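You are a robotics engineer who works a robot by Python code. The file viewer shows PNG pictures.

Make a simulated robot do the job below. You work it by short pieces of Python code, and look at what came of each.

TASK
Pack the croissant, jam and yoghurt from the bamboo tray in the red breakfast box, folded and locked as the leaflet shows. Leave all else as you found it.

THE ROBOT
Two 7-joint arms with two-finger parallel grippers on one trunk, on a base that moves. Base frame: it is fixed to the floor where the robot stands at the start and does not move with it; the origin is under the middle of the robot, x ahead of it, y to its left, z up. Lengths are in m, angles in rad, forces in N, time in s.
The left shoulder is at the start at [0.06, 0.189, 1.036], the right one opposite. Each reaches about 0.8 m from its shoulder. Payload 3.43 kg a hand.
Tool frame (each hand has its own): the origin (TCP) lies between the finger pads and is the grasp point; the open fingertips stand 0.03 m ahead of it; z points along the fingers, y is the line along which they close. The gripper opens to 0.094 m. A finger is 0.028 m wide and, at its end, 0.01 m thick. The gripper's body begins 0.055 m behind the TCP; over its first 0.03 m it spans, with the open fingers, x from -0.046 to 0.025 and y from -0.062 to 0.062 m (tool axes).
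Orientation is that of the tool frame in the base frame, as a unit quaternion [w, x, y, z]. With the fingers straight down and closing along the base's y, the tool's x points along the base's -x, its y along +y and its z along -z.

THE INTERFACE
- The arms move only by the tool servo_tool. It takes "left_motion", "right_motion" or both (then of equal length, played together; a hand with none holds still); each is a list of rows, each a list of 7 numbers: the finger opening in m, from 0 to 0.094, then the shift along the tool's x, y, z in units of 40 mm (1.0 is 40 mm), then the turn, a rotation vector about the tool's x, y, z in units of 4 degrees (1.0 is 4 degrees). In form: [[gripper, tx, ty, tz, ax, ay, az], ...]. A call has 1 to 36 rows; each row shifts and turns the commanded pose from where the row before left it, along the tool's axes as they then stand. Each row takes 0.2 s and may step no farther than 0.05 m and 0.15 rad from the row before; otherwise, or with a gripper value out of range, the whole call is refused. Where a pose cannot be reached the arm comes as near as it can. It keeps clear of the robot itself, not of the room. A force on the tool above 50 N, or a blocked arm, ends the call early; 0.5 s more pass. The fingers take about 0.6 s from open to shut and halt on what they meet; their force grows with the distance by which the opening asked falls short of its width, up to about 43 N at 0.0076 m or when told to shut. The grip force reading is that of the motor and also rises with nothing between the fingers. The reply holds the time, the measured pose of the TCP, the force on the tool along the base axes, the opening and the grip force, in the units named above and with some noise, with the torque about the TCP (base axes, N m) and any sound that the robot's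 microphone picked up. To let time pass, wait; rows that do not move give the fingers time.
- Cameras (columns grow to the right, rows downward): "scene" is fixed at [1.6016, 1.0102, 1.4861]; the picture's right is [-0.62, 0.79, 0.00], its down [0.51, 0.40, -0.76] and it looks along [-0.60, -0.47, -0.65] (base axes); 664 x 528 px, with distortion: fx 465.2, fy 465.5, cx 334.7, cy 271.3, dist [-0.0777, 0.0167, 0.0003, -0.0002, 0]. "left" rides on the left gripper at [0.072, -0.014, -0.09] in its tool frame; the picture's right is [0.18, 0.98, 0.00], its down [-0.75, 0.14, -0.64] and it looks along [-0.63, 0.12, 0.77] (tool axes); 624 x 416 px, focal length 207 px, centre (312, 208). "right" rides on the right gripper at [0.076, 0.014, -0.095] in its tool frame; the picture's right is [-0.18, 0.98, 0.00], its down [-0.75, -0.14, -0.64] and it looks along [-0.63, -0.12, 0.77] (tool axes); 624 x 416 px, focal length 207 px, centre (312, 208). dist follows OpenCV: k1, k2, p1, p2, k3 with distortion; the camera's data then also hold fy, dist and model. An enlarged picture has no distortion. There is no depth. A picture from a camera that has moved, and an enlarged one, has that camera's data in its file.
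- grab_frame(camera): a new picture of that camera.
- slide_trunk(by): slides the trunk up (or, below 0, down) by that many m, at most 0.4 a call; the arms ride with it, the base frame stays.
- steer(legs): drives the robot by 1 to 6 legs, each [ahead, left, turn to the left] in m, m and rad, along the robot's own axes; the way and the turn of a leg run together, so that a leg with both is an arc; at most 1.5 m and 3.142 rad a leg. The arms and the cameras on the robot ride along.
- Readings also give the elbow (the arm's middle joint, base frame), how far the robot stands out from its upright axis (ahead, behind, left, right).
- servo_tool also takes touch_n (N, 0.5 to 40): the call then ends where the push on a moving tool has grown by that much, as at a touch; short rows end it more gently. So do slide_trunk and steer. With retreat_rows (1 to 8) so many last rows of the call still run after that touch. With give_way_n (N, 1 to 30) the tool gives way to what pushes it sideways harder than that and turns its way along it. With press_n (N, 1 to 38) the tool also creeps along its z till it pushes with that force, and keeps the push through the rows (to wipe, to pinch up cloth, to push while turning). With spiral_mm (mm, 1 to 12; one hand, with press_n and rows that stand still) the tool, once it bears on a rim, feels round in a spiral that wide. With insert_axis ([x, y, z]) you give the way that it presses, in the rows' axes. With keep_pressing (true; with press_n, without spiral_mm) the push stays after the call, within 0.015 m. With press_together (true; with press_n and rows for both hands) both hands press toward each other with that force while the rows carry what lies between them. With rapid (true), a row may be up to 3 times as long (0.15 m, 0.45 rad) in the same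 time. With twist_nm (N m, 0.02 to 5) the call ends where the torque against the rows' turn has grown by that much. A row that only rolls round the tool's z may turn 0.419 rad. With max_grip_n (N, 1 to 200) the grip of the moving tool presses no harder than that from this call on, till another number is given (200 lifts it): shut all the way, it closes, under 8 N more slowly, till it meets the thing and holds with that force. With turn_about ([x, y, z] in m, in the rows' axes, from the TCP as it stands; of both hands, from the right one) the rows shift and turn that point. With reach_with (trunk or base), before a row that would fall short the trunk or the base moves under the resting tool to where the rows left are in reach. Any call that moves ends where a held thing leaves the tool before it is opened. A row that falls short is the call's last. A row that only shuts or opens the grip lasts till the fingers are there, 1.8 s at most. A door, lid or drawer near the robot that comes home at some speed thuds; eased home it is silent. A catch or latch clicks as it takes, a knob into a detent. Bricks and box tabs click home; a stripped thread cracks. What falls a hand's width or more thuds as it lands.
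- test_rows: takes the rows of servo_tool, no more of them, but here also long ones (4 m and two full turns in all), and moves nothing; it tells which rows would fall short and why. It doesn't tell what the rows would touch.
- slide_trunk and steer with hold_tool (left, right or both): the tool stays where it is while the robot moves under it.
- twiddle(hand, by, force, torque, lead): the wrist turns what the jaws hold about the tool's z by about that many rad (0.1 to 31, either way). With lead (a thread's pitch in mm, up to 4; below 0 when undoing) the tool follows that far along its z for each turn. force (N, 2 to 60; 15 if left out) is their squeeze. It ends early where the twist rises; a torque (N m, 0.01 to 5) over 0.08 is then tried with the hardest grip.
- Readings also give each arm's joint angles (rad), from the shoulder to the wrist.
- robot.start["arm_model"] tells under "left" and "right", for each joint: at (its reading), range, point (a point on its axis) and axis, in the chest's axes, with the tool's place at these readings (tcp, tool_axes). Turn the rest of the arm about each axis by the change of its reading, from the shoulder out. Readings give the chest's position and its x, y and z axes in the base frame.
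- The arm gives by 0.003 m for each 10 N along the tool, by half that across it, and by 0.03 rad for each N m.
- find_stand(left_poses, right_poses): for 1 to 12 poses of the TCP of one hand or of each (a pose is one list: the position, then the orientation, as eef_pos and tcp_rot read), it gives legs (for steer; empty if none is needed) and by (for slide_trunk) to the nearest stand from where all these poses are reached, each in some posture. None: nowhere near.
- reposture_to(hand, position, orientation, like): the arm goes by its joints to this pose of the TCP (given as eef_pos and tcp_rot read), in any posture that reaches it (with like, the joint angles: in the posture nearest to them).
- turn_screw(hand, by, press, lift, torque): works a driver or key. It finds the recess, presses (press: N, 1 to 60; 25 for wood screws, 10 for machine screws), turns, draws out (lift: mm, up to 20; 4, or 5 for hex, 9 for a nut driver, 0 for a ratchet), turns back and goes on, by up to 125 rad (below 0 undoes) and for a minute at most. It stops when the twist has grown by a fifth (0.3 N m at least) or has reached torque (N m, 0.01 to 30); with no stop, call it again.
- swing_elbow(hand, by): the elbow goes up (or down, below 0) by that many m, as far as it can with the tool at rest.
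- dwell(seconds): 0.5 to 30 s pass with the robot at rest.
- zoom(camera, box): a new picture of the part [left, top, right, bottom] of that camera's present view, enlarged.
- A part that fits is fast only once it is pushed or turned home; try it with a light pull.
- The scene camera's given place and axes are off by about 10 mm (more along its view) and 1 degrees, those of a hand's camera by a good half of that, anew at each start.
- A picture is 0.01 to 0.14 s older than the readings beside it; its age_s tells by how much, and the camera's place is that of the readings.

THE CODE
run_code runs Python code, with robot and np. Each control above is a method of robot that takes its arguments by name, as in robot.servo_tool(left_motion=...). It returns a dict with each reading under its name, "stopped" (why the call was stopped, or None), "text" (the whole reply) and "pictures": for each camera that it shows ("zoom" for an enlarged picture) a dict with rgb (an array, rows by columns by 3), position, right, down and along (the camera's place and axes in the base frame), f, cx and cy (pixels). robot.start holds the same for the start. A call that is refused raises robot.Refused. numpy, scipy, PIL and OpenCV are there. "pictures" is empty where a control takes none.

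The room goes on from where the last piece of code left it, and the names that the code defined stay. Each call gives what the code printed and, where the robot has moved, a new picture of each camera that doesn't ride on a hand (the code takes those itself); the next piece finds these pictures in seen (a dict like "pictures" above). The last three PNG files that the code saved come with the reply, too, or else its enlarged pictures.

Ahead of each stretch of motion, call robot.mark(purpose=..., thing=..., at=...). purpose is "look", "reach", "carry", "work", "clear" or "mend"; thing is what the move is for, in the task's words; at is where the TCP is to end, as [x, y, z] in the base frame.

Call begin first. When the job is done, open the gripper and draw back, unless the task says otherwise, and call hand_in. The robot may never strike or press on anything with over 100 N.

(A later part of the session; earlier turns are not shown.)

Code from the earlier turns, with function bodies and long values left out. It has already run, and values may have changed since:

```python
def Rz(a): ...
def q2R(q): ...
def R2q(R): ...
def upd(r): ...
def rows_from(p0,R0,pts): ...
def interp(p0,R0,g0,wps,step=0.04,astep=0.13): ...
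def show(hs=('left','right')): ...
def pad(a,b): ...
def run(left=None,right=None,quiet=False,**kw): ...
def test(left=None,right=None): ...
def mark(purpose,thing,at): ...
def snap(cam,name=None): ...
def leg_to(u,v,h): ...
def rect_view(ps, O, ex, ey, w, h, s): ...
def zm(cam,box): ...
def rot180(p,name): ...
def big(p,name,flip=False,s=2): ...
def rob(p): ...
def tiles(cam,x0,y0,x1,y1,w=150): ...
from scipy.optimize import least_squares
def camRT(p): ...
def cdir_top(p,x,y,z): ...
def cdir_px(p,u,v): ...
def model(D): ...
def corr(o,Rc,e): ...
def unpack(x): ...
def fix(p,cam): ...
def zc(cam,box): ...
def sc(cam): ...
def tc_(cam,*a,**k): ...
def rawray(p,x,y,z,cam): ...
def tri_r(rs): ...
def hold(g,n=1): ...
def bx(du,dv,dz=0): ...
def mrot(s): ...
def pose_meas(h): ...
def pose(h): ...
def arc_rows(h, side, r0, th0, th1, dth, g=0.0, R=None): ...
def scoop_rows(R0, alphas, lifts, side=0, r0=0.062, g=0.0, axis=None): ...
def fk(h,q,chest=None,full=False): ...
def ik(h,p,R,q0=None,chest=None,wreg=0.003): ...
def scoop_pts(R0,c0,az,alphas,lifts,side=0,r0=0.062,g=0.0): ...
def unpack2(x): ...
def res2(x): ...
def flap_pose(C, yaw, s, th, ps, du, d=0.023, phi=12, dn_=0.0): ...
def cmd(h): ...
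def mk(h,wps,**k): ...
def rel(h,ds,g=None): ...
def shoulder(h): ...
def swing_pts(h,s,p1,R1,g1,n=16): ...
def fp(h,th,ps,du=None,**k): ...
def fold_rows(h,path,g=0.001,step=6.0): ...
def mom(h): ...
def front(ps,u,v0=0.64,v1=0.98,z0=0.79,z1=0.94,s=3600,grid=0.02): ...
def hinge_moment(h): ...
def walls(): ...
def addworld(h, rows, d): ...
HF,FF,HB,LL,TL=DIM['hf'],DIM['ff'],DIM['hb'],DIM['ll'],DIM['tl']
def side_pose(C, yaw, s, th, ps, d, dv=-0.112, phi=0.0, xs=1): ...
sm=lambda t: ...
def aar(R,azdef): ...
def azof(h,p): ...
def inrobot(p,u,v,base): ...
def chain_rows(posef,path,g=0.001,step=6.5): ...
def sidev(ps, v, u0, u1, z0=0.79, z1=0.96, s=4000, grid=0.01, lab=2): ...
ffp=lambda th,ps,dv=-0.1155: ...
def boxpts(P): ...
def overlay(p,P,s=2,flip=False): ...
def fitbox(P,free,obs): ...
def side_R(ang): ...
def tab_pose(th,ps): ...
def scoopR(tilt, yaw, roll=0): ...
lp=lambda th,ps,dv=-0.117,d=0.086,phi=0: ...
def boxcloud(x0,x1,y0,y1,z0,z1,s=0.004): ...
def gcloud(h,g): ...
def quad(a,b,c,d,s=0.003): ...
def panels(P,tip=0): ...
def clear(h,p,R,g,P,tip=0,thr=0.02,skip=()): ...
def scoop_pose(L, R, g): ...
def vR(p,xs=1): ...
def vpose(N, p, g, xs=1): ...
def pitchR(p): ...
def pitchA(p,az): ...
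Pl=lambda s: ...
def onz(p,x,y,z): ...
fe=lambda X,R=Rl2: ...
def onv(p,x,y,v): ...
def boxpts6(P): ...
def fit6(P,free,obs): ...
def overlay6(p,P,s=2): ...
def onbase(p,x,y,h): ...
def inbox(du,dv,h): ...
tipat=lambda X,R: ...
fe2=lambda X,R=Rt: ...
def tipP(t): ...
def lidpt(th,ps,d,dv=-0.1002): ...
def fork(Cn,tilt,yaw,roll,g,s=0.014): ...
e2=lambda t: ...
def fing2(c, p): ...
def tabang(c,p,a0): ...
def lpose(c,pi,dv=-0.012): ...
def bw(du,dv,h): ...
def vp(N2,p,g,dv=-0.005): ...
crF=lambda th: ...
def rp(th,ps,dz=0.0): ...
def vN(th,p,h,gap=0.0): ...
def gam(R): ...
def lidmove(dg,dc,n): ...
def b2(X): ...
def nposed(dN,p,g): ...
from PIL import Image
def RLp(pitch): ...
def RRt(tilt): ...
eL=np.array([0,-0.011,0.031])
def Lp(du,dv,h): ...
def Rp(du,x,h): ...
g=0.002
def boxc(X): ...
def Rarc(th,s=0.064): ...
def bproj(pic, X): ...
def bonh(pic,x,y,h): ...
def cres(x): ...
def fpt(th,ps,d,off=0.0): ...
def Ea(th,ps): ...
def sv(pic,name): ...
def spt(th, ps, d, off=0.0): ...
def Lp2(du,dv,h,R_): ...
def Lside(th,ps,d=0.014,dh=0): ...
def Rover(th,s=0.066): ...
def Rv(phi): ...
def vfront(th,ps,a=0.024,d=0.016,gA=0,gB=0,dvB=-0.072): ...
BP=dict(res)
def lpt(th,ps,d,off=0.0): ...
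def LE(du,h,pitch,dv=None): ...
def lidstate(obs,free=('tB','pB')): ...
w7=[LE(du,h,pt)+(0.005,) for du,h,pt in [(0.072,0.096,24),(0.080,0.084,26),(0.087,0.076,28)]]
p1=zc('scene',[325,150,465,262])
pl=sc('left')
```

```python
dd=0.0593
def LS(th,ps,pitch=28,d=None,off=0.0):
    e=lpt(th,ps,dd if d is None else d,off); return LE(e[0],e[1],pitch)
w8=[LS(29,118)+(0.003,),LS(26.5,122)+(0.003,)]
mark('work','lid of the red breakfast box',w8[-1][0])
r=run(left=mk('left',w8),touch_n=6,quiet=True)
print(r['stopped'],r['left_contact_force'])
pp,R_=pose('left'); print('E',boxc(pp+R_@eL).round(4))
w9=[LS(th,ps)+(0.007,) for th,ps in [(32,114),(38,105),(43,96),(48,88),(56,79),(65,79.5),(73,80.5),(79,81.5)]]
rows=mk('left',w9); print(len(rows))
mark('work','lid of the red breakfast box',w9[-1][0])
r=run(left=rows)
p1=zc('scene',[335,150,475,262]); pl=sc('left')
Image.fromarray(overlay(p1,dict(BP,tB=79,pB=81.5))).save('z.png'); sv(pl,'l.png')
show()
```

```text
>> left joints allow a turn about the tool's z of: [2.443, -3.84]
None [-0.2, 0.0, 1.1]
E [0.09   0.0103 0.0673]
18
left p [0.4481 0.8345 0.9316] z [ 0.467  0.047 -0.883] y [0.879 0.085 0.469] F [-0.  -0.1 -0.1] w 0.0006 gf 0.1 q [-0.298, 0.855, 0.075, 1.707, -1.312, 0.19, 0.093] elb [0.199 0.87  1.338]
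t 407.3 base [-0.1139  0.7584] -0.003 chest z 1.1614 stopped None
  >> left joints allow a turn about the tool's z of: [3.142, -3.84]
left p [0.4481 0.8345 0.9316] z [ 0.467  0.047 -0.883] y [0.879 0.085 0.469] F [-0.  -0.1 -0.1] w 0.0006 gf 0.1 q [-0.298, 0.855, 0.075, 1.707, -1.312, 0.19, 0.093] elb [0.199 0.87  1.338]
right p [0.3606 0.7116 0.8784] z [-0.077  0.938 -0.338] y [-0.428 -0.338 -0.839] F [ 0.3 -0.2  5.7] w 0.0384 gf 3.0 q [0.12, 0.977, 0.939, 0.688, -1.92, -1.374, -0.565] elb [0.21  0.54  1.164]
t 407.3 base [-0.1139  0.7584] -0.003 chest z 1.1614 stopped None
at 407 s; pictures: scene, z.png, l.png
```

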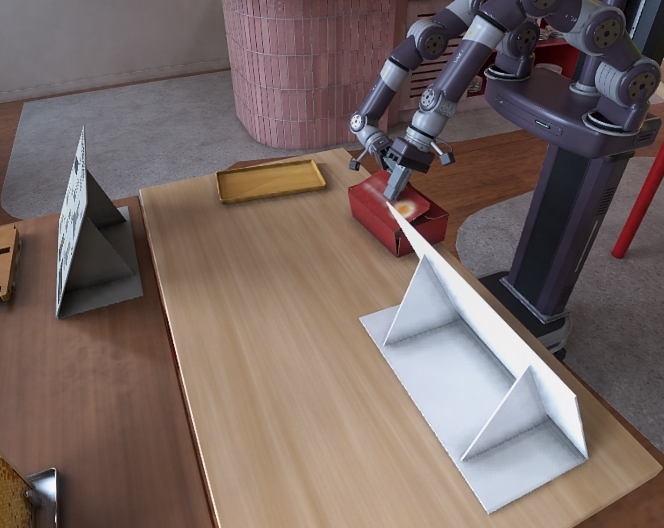

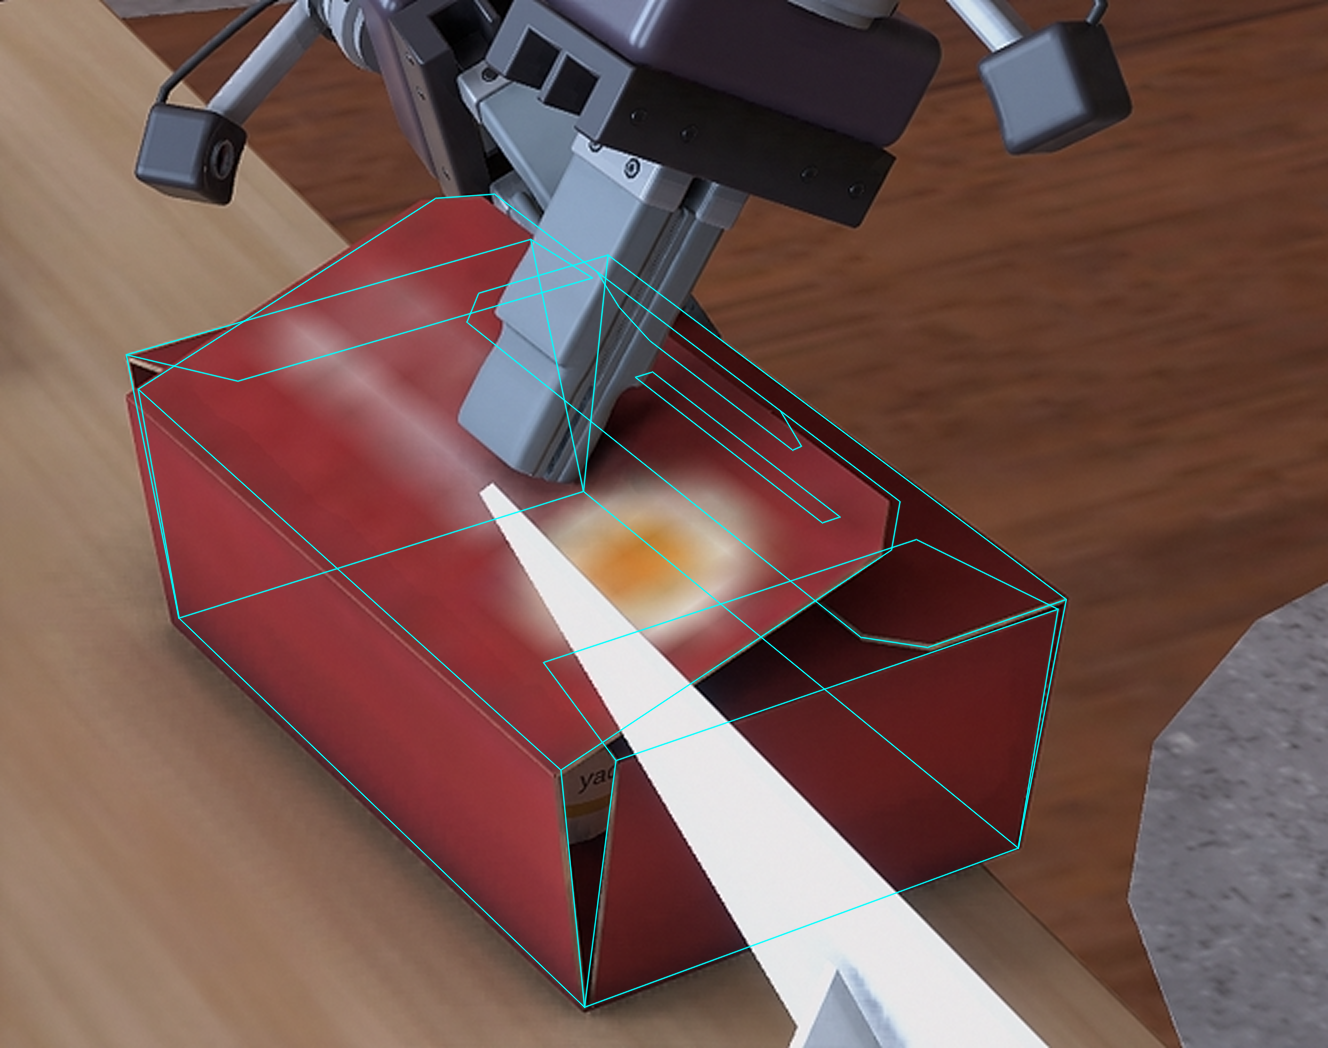

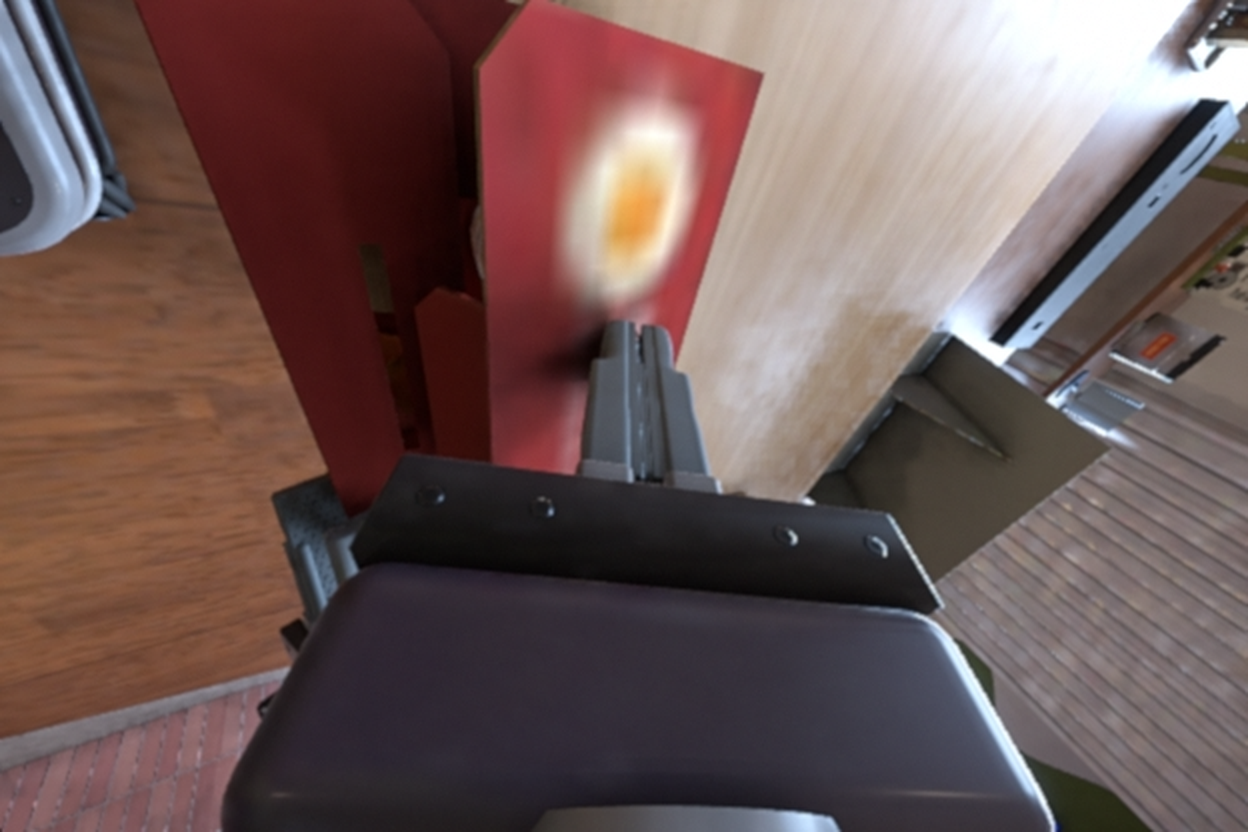

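```python
def svb(pic,name,gain=2.2):
    im=(255*np.clip((pic['rgb']/255.*gain),0,1)**0.8).astype(np.uint8)
    Image.fromarray(im).resize((im.shape[1]*2,im.shape[0]*2),Image.LANCZOS).save(name)
plz=zc('left',[130,100,310,235])
svb(plz,'a.png')
BP.update(tB=77,pB=83)
lidstate([(p1,2,{'lidcR':(127,396),'lidcL':(556,777),'lid1L':(884,554),'lid2L':(891,502),'lid2R':(485,196),'lid1R':(425,201)}),(pl,2,{'lidcL':(762,73),'lid2L':(478,67),'tabsL':(438,288),'tabtL':(416,308)})],('tB','pB','xB'))
Image.fromarray(overlay(plz,BP)).save('b.png')
```

```text
{'cu': 0.4252, 'cv': 0.821, 'yaw': 5.6745, 'tL': 90.4787, 'pL': 91.3254, 'tR': 62.4157, 'pR': 103, 'tF': 89.9506, 'pF': 90.3628, 'tB': 77.3581, 'pB': 82.9809, 'xB': 68.7249} rms mm 0.65
E [0.0289 0.0978] d 0.0612 off -0.001 root [-0.0173  0.1154] tabtip [-0.033   0.0973] slot [-0.0431  0.0779] [-0.0374  0.0779]
at 407 s; pictures: a.png, b.png
```

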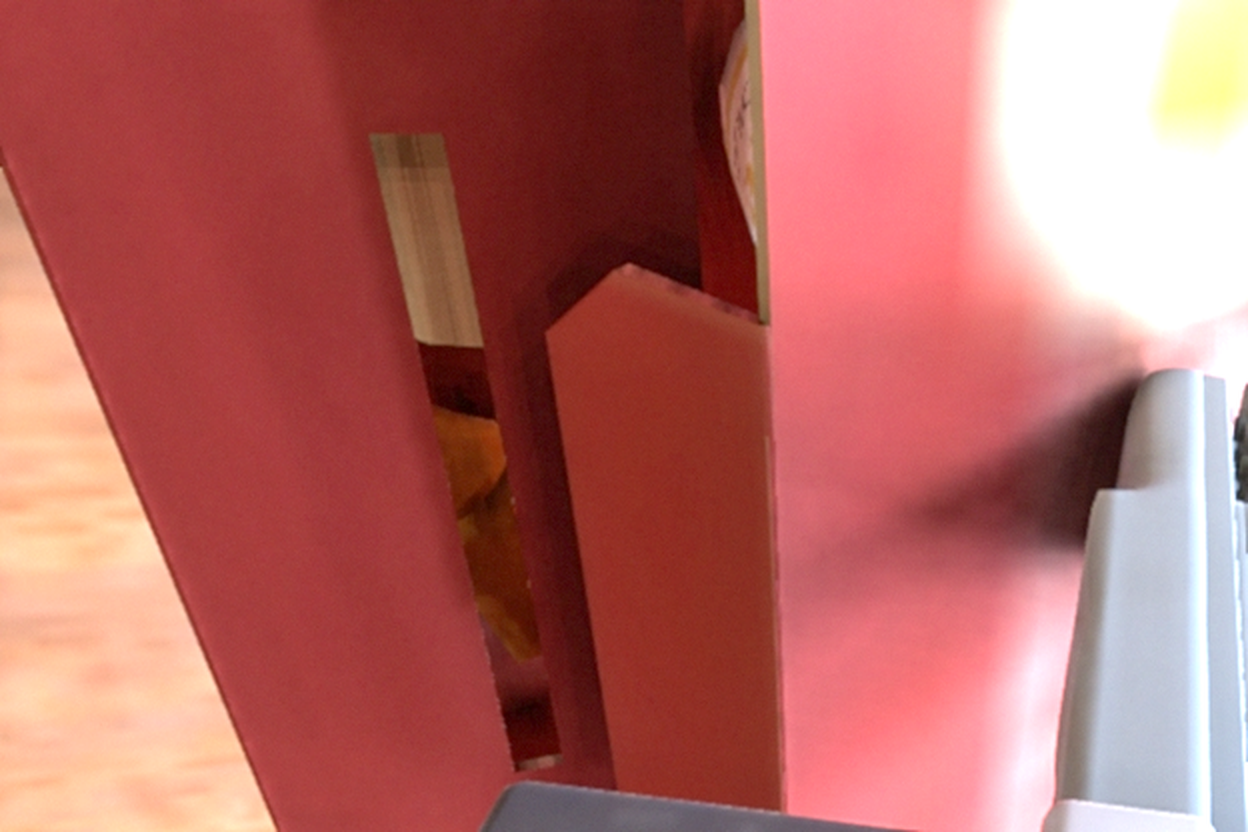

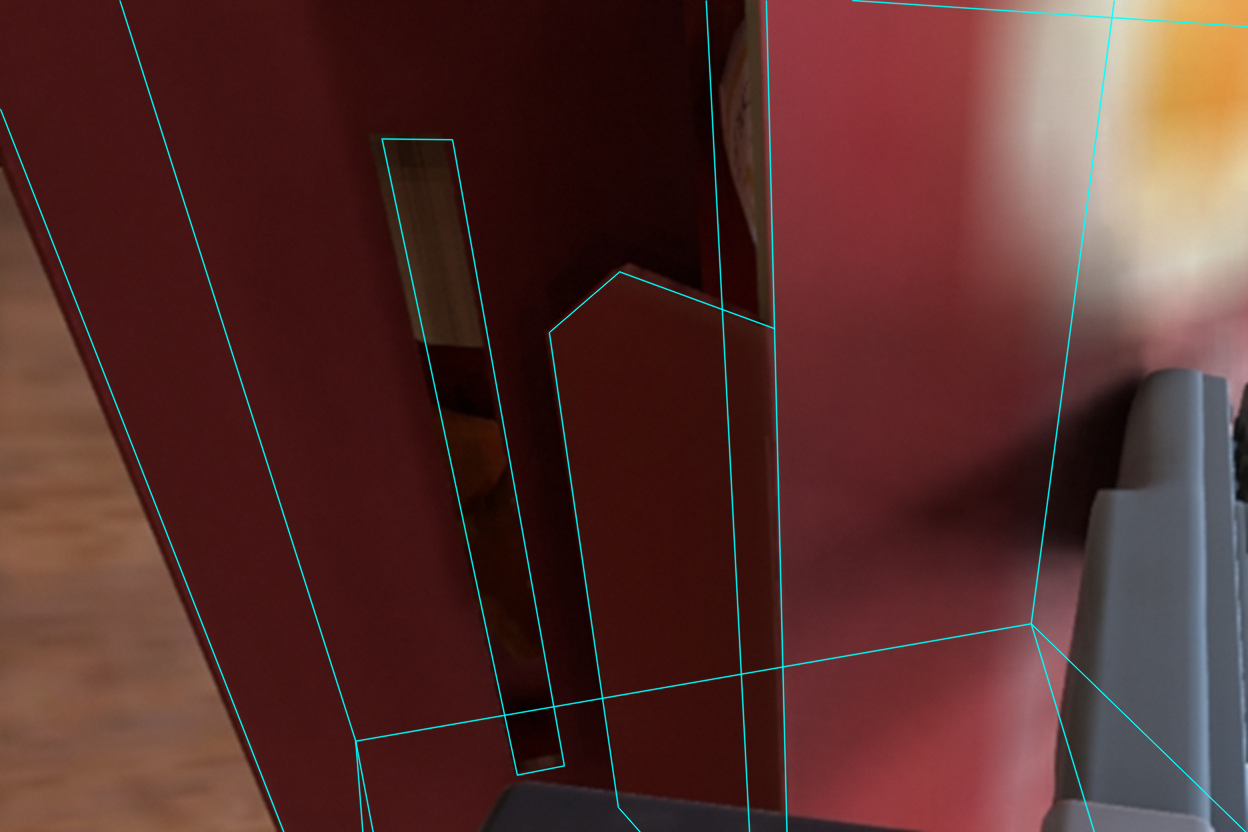

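```python
BP['xB']=70.5
dd=0.0612
def tabpts(th,ps):
    root=lpt(th,ps,LL); b=np.radians(th+ps+BP['xB']); e=np.array([np.cos(b),np.sin(b)])
    return root,root+TL*e,e
def solve_tip(du,h):
    s_=least_squares(lambda x:(tabpts(*x)[1]-[du,h])*1000,[80,85]); return s_.x
def solve_in(depth,du=-0.0407):  # tab line passes the slot centre with 'depth' of it below the flap
    def f(x):
        root,tip,e=tabpts(*x); return (tip-depth*e-[du,0.078])*1000
    return least_squares(f,[85,86]).x
ent=[solve_tip(-0.037,0.090),solve_tip(-0.0398,0.083),solve_in(0.0),solve_in(0.004)]
ins=[solve_in(x) for x in (0.008,0.012,0.016,0.019,0.022)]
for x in ent+ins: print(x.round(1),lpt(*x,dd,-0.001).round(4),tabpts(*x)[0].round(4))
w10=[LS(*x,off=-0.001)+(0.002,) for x in ent]
mark('work','tab of the red breakfast box',w10[-1][0])
r=run(left=mk('left',w10),touch_n=4)
p1=zc('scene',[335,150,475,262]); pl=sc('left'); plz=zc('left',[130,100,310,235])
svb(plz,'a.png'); sv(p1,'z.png')
Image.fromarray(overlay(plz,dict(BP,tB=ent[-1][0],pB=ent[-1][1]))).save('b.png')
pp,R_=pose('left'); print('E',boxc(pp+R_@eL).round(4))
```

```text
[80.  83.9] [0.0241 0.0949] [-0.0231  0.1095]
[81.7 85.7] [0.0209 0.0916] [-0.0271  0.1033]
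[82.3 87.5] [0.0196 0.0892] [-0.0288  0.0989]
[83.8 87.9] [0.0174 0.0875] [-0.0314  0.0957]
[85.1 88.4] [0.0153 0.0858] [-0.0337  0.0924]
[86.4 89. ] [0.0134 0.0839] [-0.0358  0.0889]
[87.5 89.7] [0.0116 0.082 ] [-0.0377  0.0854]
[88.4 90.3] [0.0104 0.0805] [-0.0389  0.0827]
[89.1 91. ] [0.0094 0.079 ] [-0.04    0.0799]
left p [0.4407 0.83   0.925 ] z [ 0.465  0.048 -0.884] y [0.88  0.086 0.467] F [ 0.5 -0.3  1.2] w 0.0005 gf 0.0 q [-0.311, 0.806, 0.182, 1.676, -1.447, 0.19, 0.241] elb [0.192 0.869 1.331]
t 409.9 base [-0.1139  0.7584] -0.003 chest z 1.1614 stopped stopped in row 10 (left hand): the force on the tool changed by as much as was asked; the commanded pose now lies on the row's line, as far along as the tool got
  >> left joints allow a turn about the tool's z of: [3.316, -3.84]
  >> stopped in row 10 (left hand): the force on the tool changed by as much as was asked; the commanded pose now lies on the row's line, as far along as the tool got
E [0.0211 0.0075 0.0912]
at 410 s; pictures: scene, a.png, z.png, b.png
```

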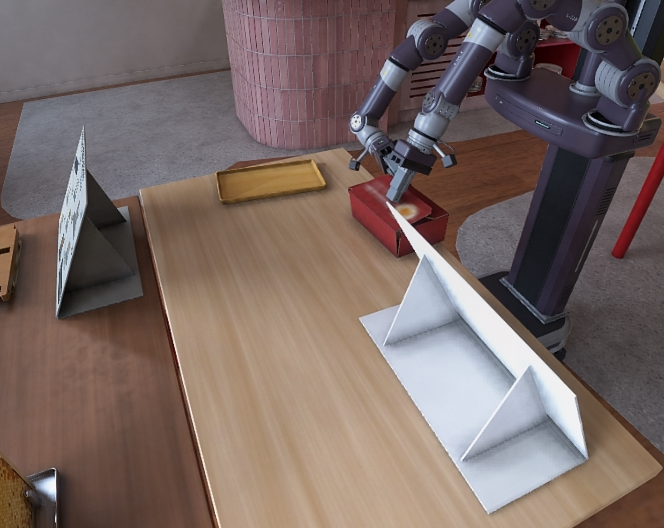

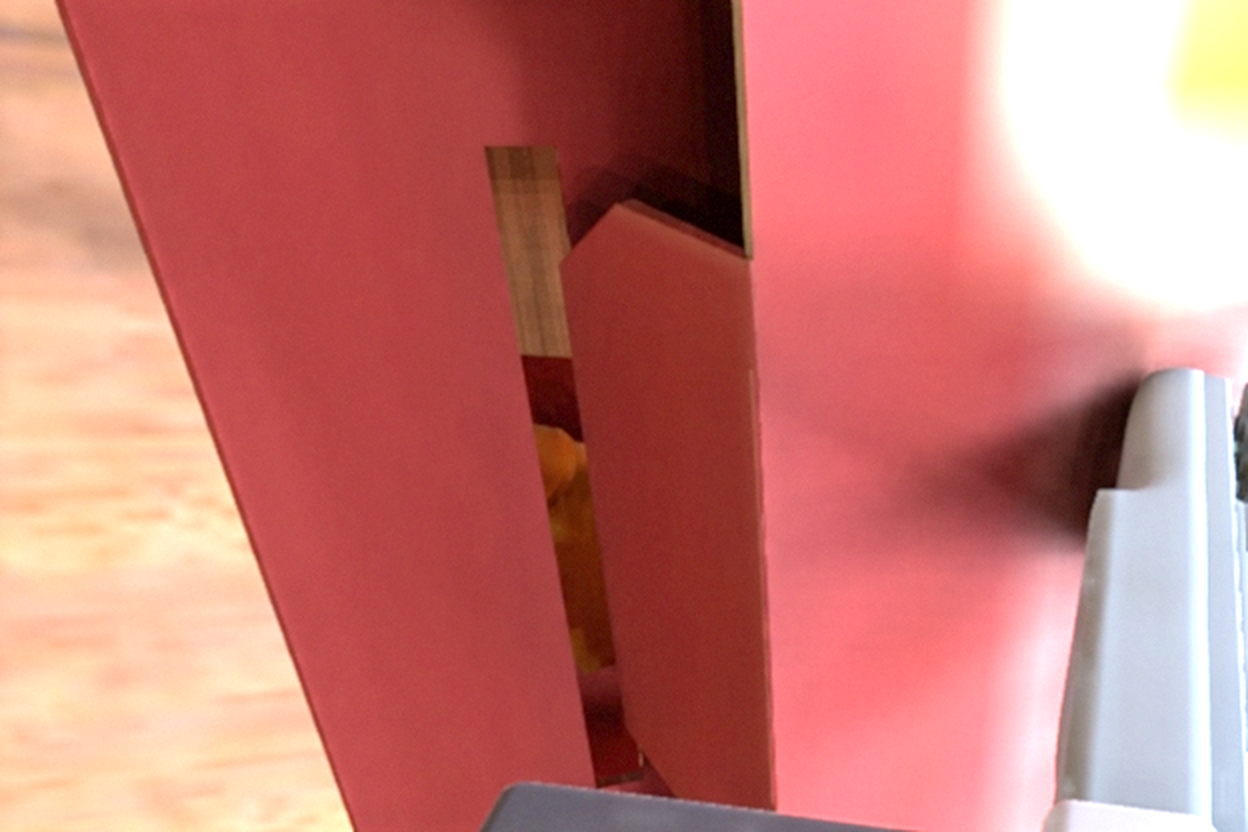

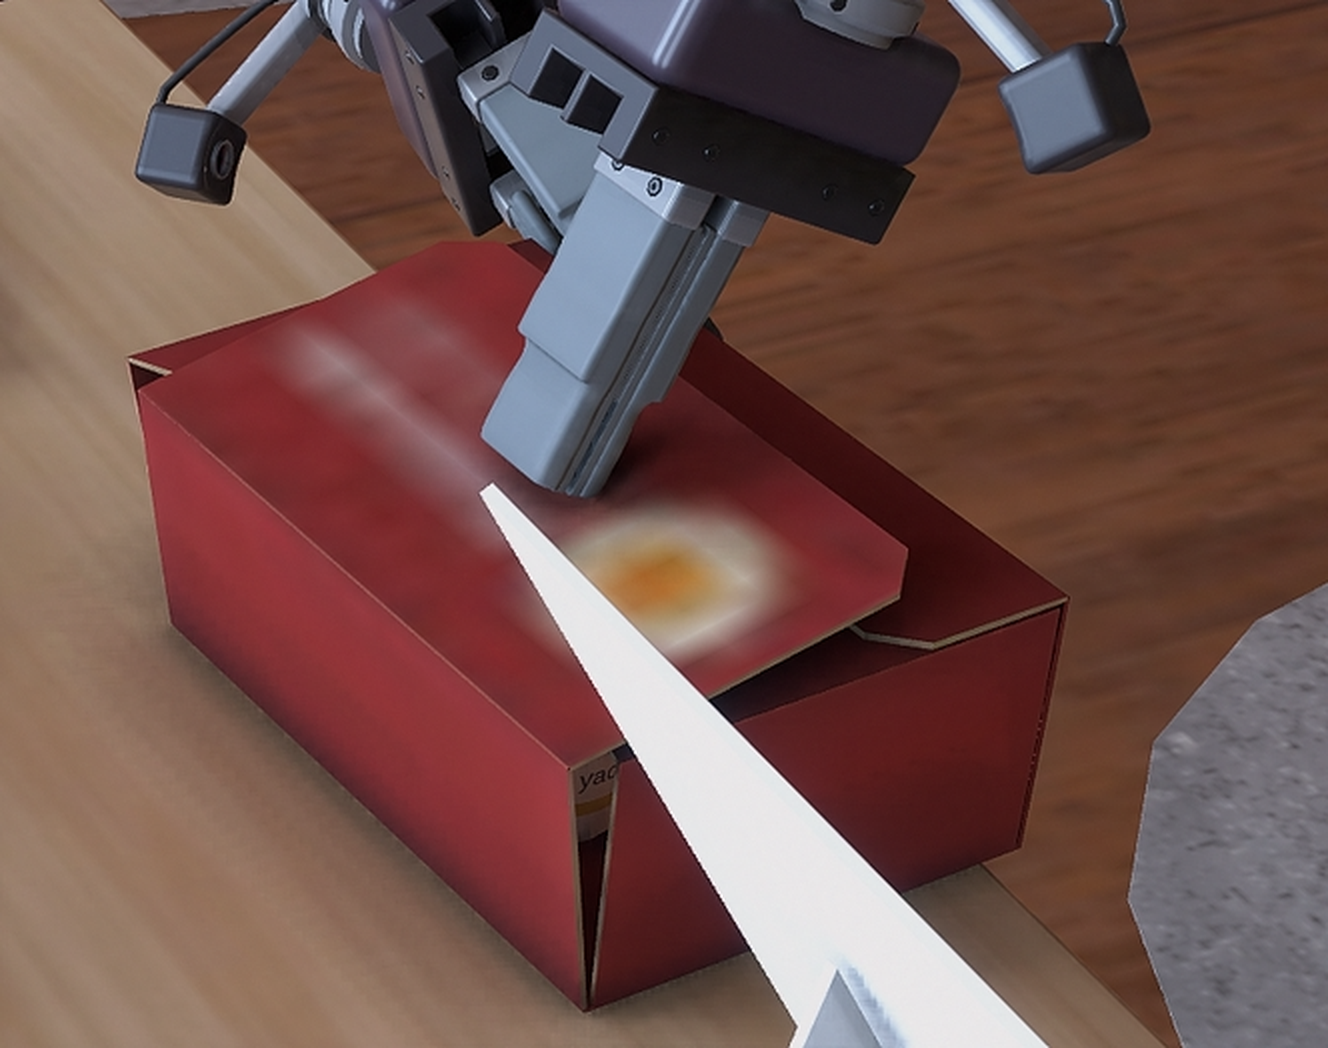

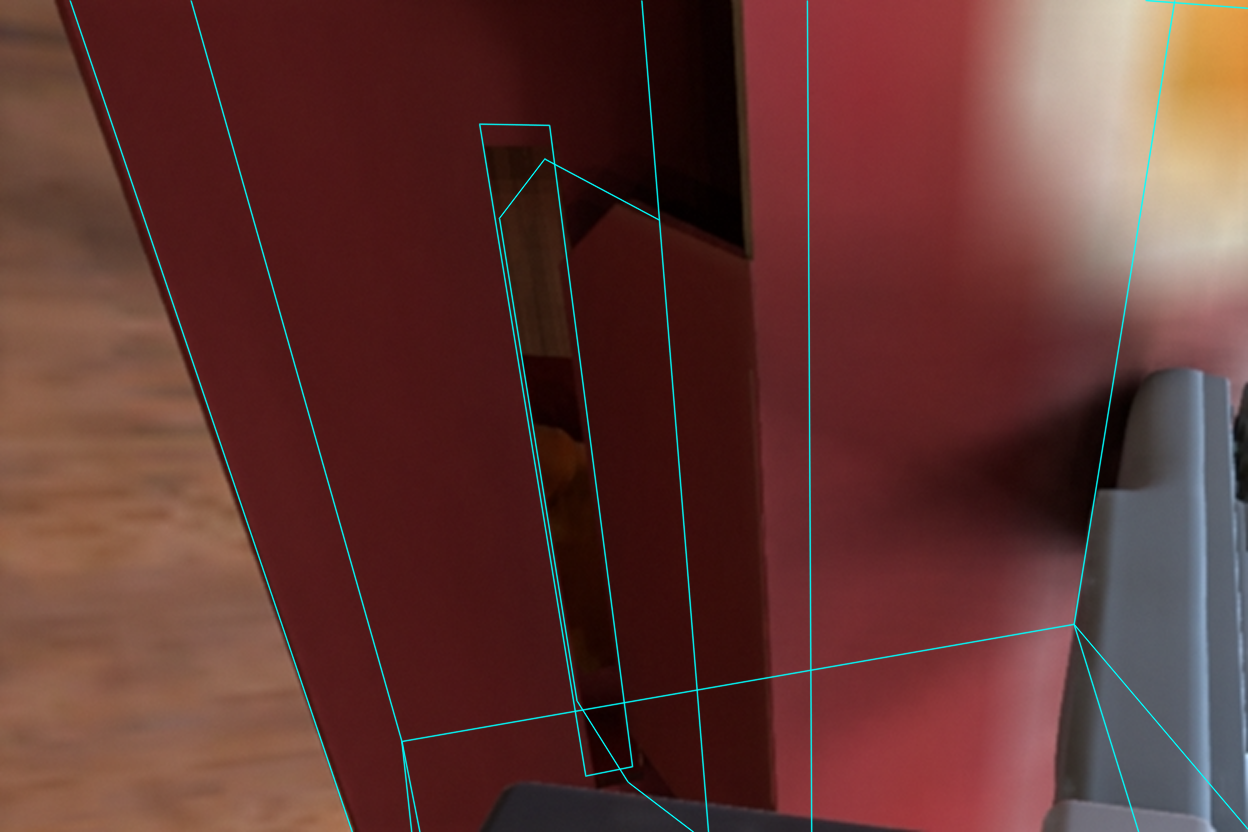

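```python
BP.update(tB=80,pB=87)
lidstate([(p1,2,{'lidcR':(139,390),'lidcL':(570,769),'lid1L':(900,598),'lid2L':(907,549),'lid2R':(499,241),'lid1R':(443,241)})],('tB','pB'))
pp,R_=pose('left'); E=boxc(pp+R_@eL)
dvl=float(E[1])
w11=[LE(E[0]-0.002,E[2]-0.0012,28)+(0.0008,),LE(E[0]-0.0055,E[2]-0.003,28)+(0.001,)]
mark('work','tab of the red breakfast box',w11[-1][0])
r=run(left=mk('left',w11),touch_n=8)
p1=zc('scene',[335,150,475,262]); pl=sc('left'); plz=zc('left',[130,100,310,235])
svb(plz,'a.png'); sv(p1,'z.png')
pp,R_=pose('left'); print('E',boxc(pp+R_@eL).round(4))
```

```text
{'cu': 0.4252, 'cv': 0.821, 'yaw': 5.6745, 'tL': 90.4787, 'pL': 91.3254, 'tR': 62.4157, 'pR': 103, 'tF': 89.9506, 'pF': 90.3628, 'tB': 79.2793, 'pB': 89.7972, 'xB': 70.5} rms mm 0.67
E [0.0211 0.0912] d 0.0644 off 0.0003 root [-0.0243  0.0997] tabtip [-0.0365  0.079 ] slot [-0.0431  0.0779] [-0.0374  0.0779]
left p [0.4348 0.8306 0.9219] z [ 0.468  0.05  -0.883] y [0.878 0.09  0.47 ] F [ 1.  -0.2 -0.1] w 0.0006 gf 0.0 q [-0.319, 0.768, 0.26, 1.651, -1.525, 0.195, 0.332] elb [0.192 0.867 1.328]
t 412.0 base [-0.1139  0.7584] -0.003 chest z 1.1614 stopped None
  >> left joints allow a turn about the tool's z of: [3.491, -3.665]
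E [0.0153 0.0087 0.0882]
at 412 s; pictures: scene, a.png, z.png
```

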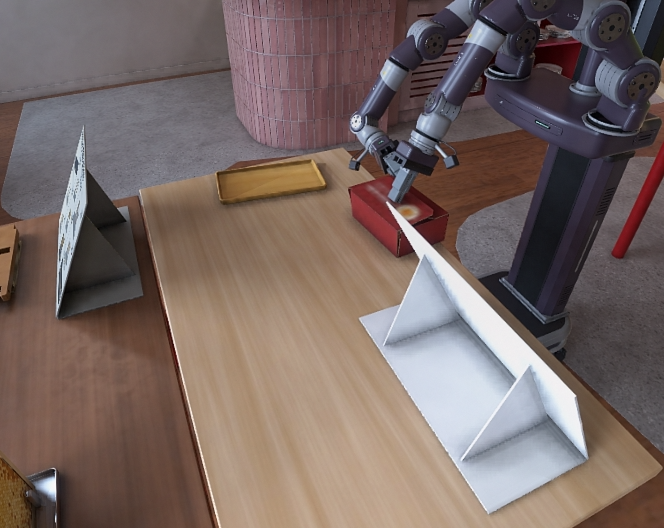

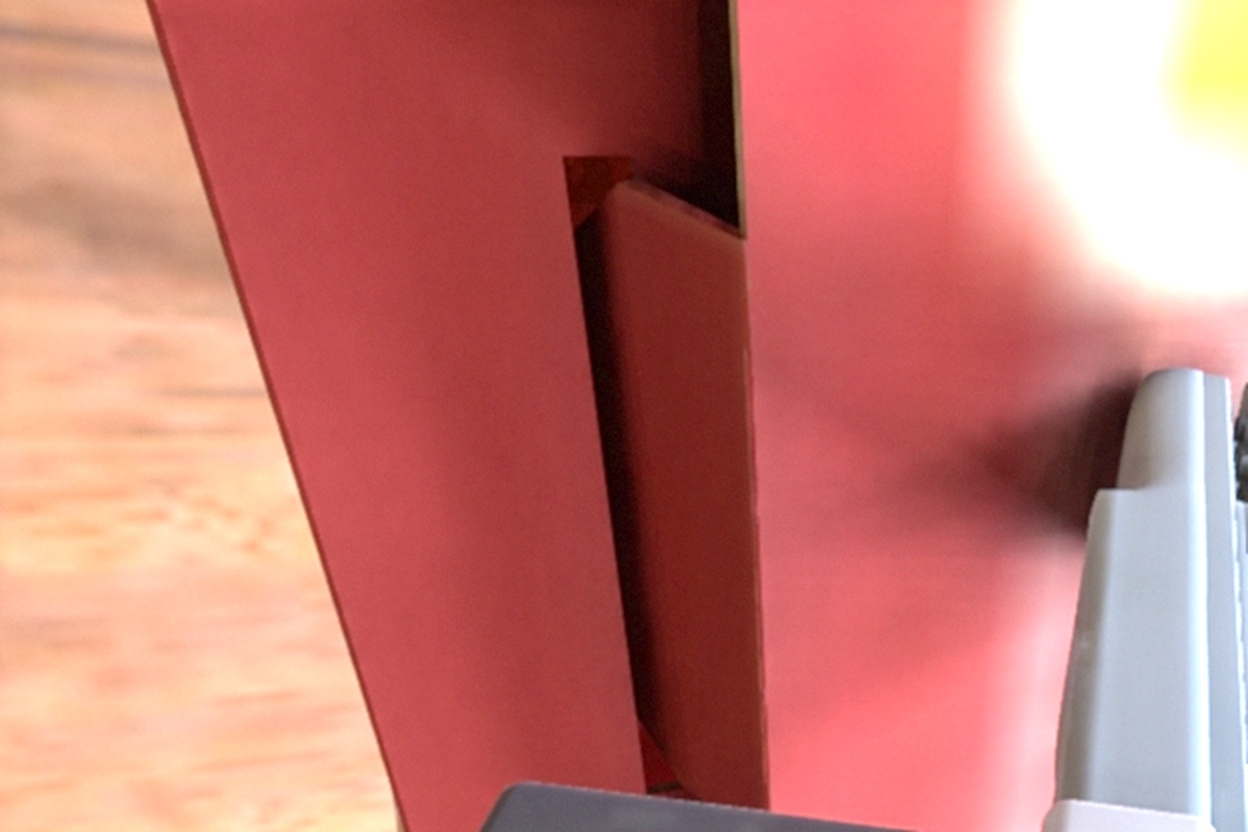

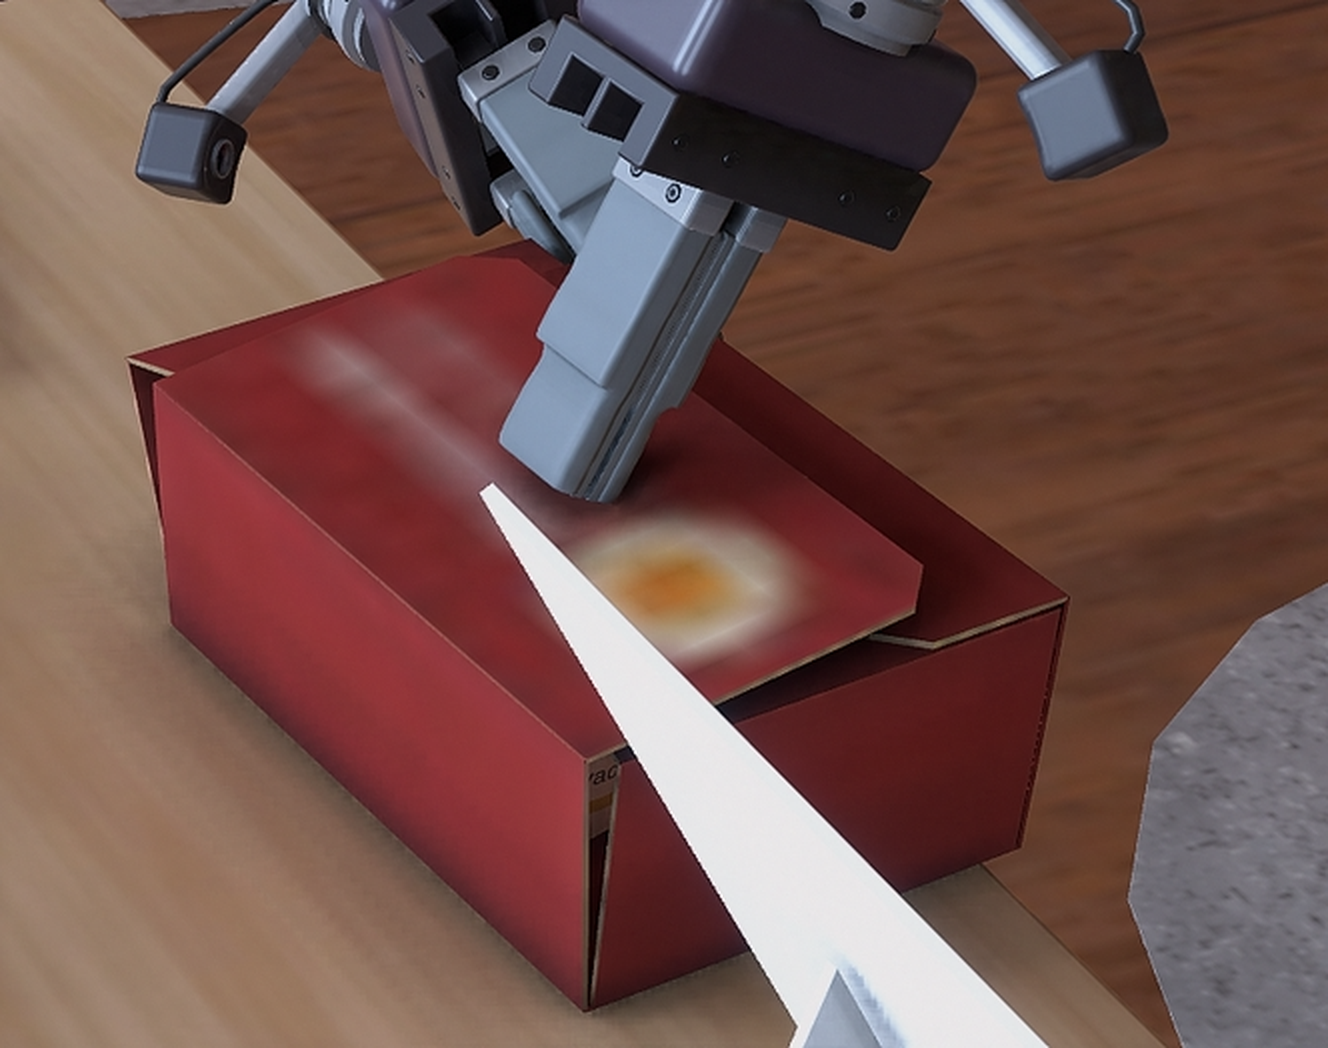

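```python
w12=[LE(0.010,0.0858,28)+(0.0015,),LE(0.004,0.0835,28)+(0.0015,)]
mark('work','tab of the red breakfast box',w12[-1][0])
r=run(left=mk('left',w12),touch_n=10)
print([l for l in r['text'].split('\n') if 'sound' in l or 'click' in l])
p1=zc('scene',[335,150,475,262]); pl=sc('left'); plz=zc('left',[130,100,310,235])
svb(plz,'a.png'); sv(p1,'z.png')
pp,R_=pose('left'); print('E',boxc(pp+R_@eL).round(4))
```

```text
left p [0.4234 0.8274 0.9173] z [ 0.468  0.05  -0.882] y [0.878 0.091 0.471] F [ 0.6 -0.1  0.7] w 0.0006 gf 0.2 q [-0.332, 0.702, 0.379, 1.62, -1.623, 0.201, 0.443] elb [0.186 0.865 1.326]
t 414.1 base [-0.1139  0.7584] -0.003 chest z 1.1614 stopped None
  >> left joints allow a turn about the tool's z of: [3.665, -3.84]
[]
E [0.0037 0.0066 0.0836]
at 414 s; pictures: scene, a.png, z.png
```

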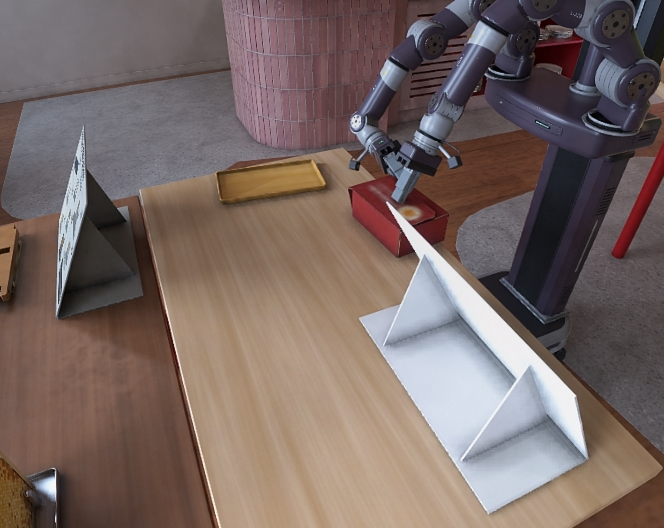

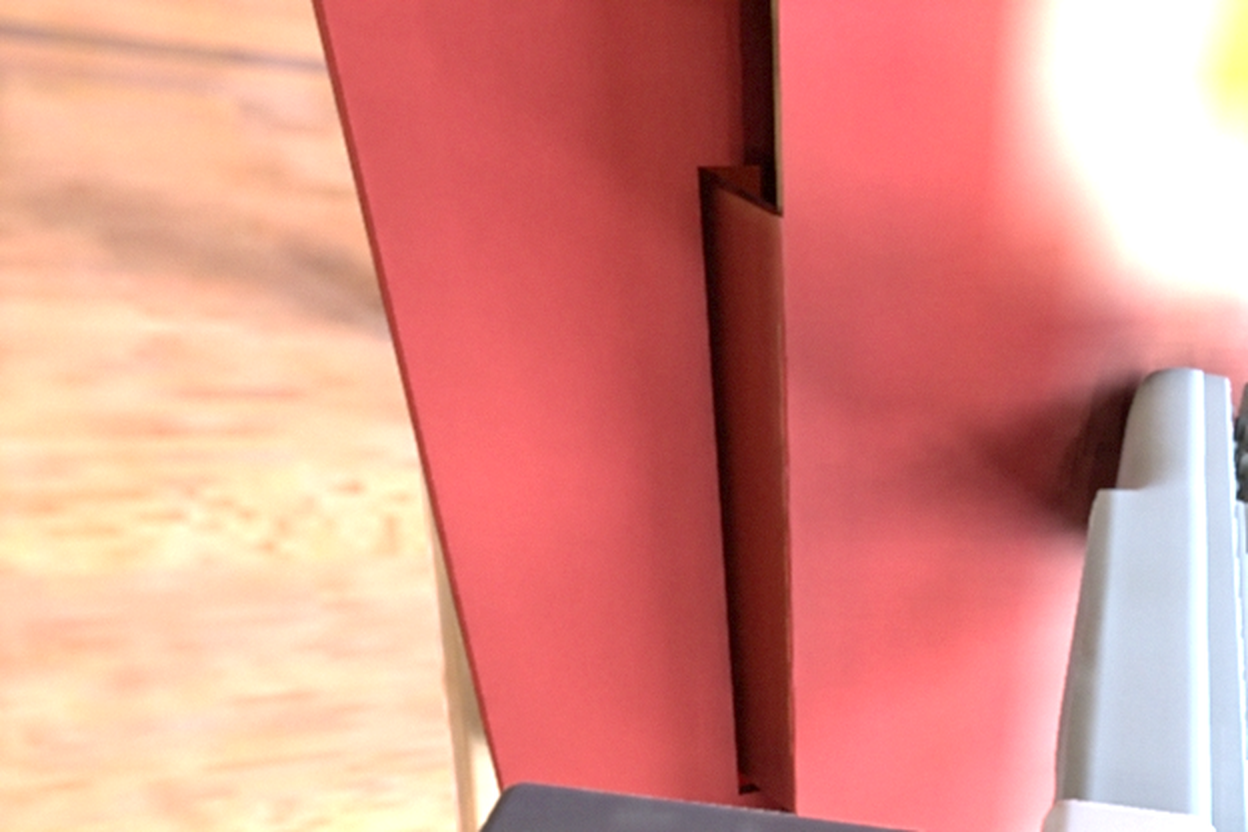

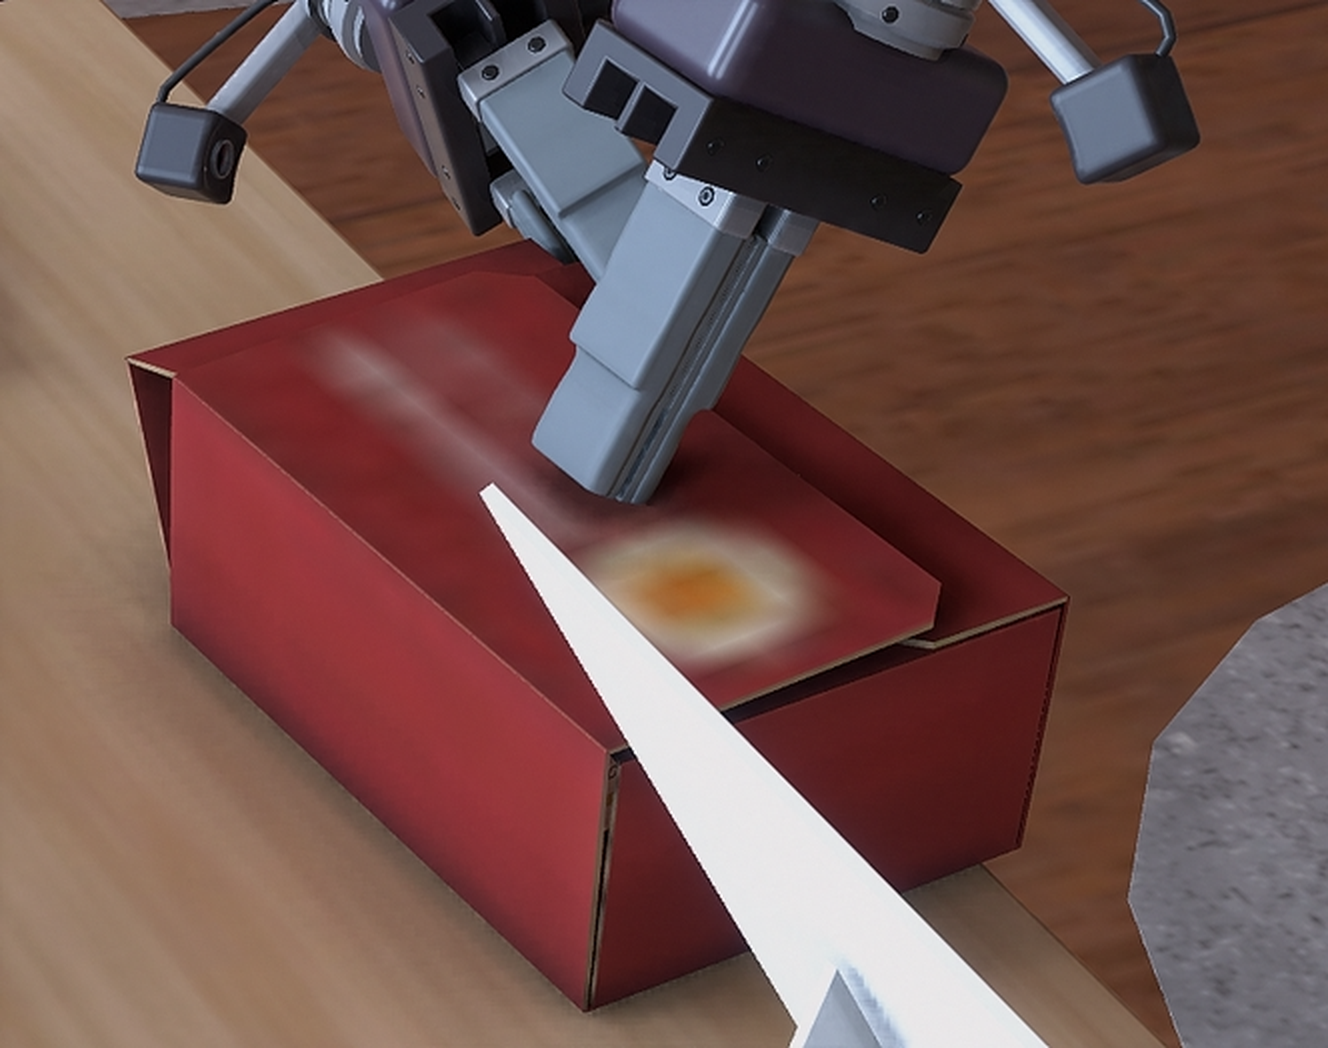

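```python
dvl=0.0066
w13=[LE(-0.002,0.0818,28)+(0.0015,),LE(-0.007,0.0802,28)+(0.0012,),LE(-0.009,0.0765,28)+(0.0008,)]
mark('work','tab of the red breakfast box',w13[-1][0])
r=run(left=mk('left',w13)+hold(g,2),touch_n=14)
print([l for l in r['text'].split('\n') if 'sound' in l or 'click' in l])
p1=zc('scene',[335,150,475,262]); pl=sc('left'); plz=zc('left',[130,100,310,235])
svb(plz,'a.png'); sv(p1,'z.png')
pp,R_=pose('left'); print('E',boxc(pp+R_@eL).round(4)); show()
```

```text
left p [0.4128 0.8273 0.9126] z [ 0.476  0.047 -0.878] y [0.874 0.081 0.478] F [3.1 3.2 8. ] w 0.0003 gf 0.0 q [-0.346, 0.625, 0.518, 1.573, -1.728, 0.211, 0.553] elb [0.179 0.866 1.326]
t 417.6 base [-0.1139  0.7584] -0.003 chest z 1.1615 stopped None
  >> left joints allow a turn about the tool's z of: [3.84, -3.665]
  >> heard: click, click
['heard: click, click']
E [-0.0066  0.0076  0.0789]
left p [0.4128 0.8273 0.9126] z [ 0.476  0.047 -0.878] y [0.874 0.081 0.478] F [3.1 3.2 8. ] w 0.0003 gf 0.0 q [-0.346, 0.625, 0.518, 1.573, -1.728, 0.211, 0.553] elb [0.179 0.866 1.326]
right p [0.3602 0.7113 0.8789] z [-0.078  0.938 -0.336] y [-0.427 -0.336 -0.839] F [-1.7 -1.   1.4] w 0.0381 gf 0.7 q [0.122, 0.977, 0.939, 0.689, -1.92, -1.377, -0.567] elb [0.21  0.539 1.166]
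t 417.6 base [-0.1139  0.7584] -0.003 chest z 1.1615 stopped None
at 418 s; pictures: scene, a.png, z.png
```

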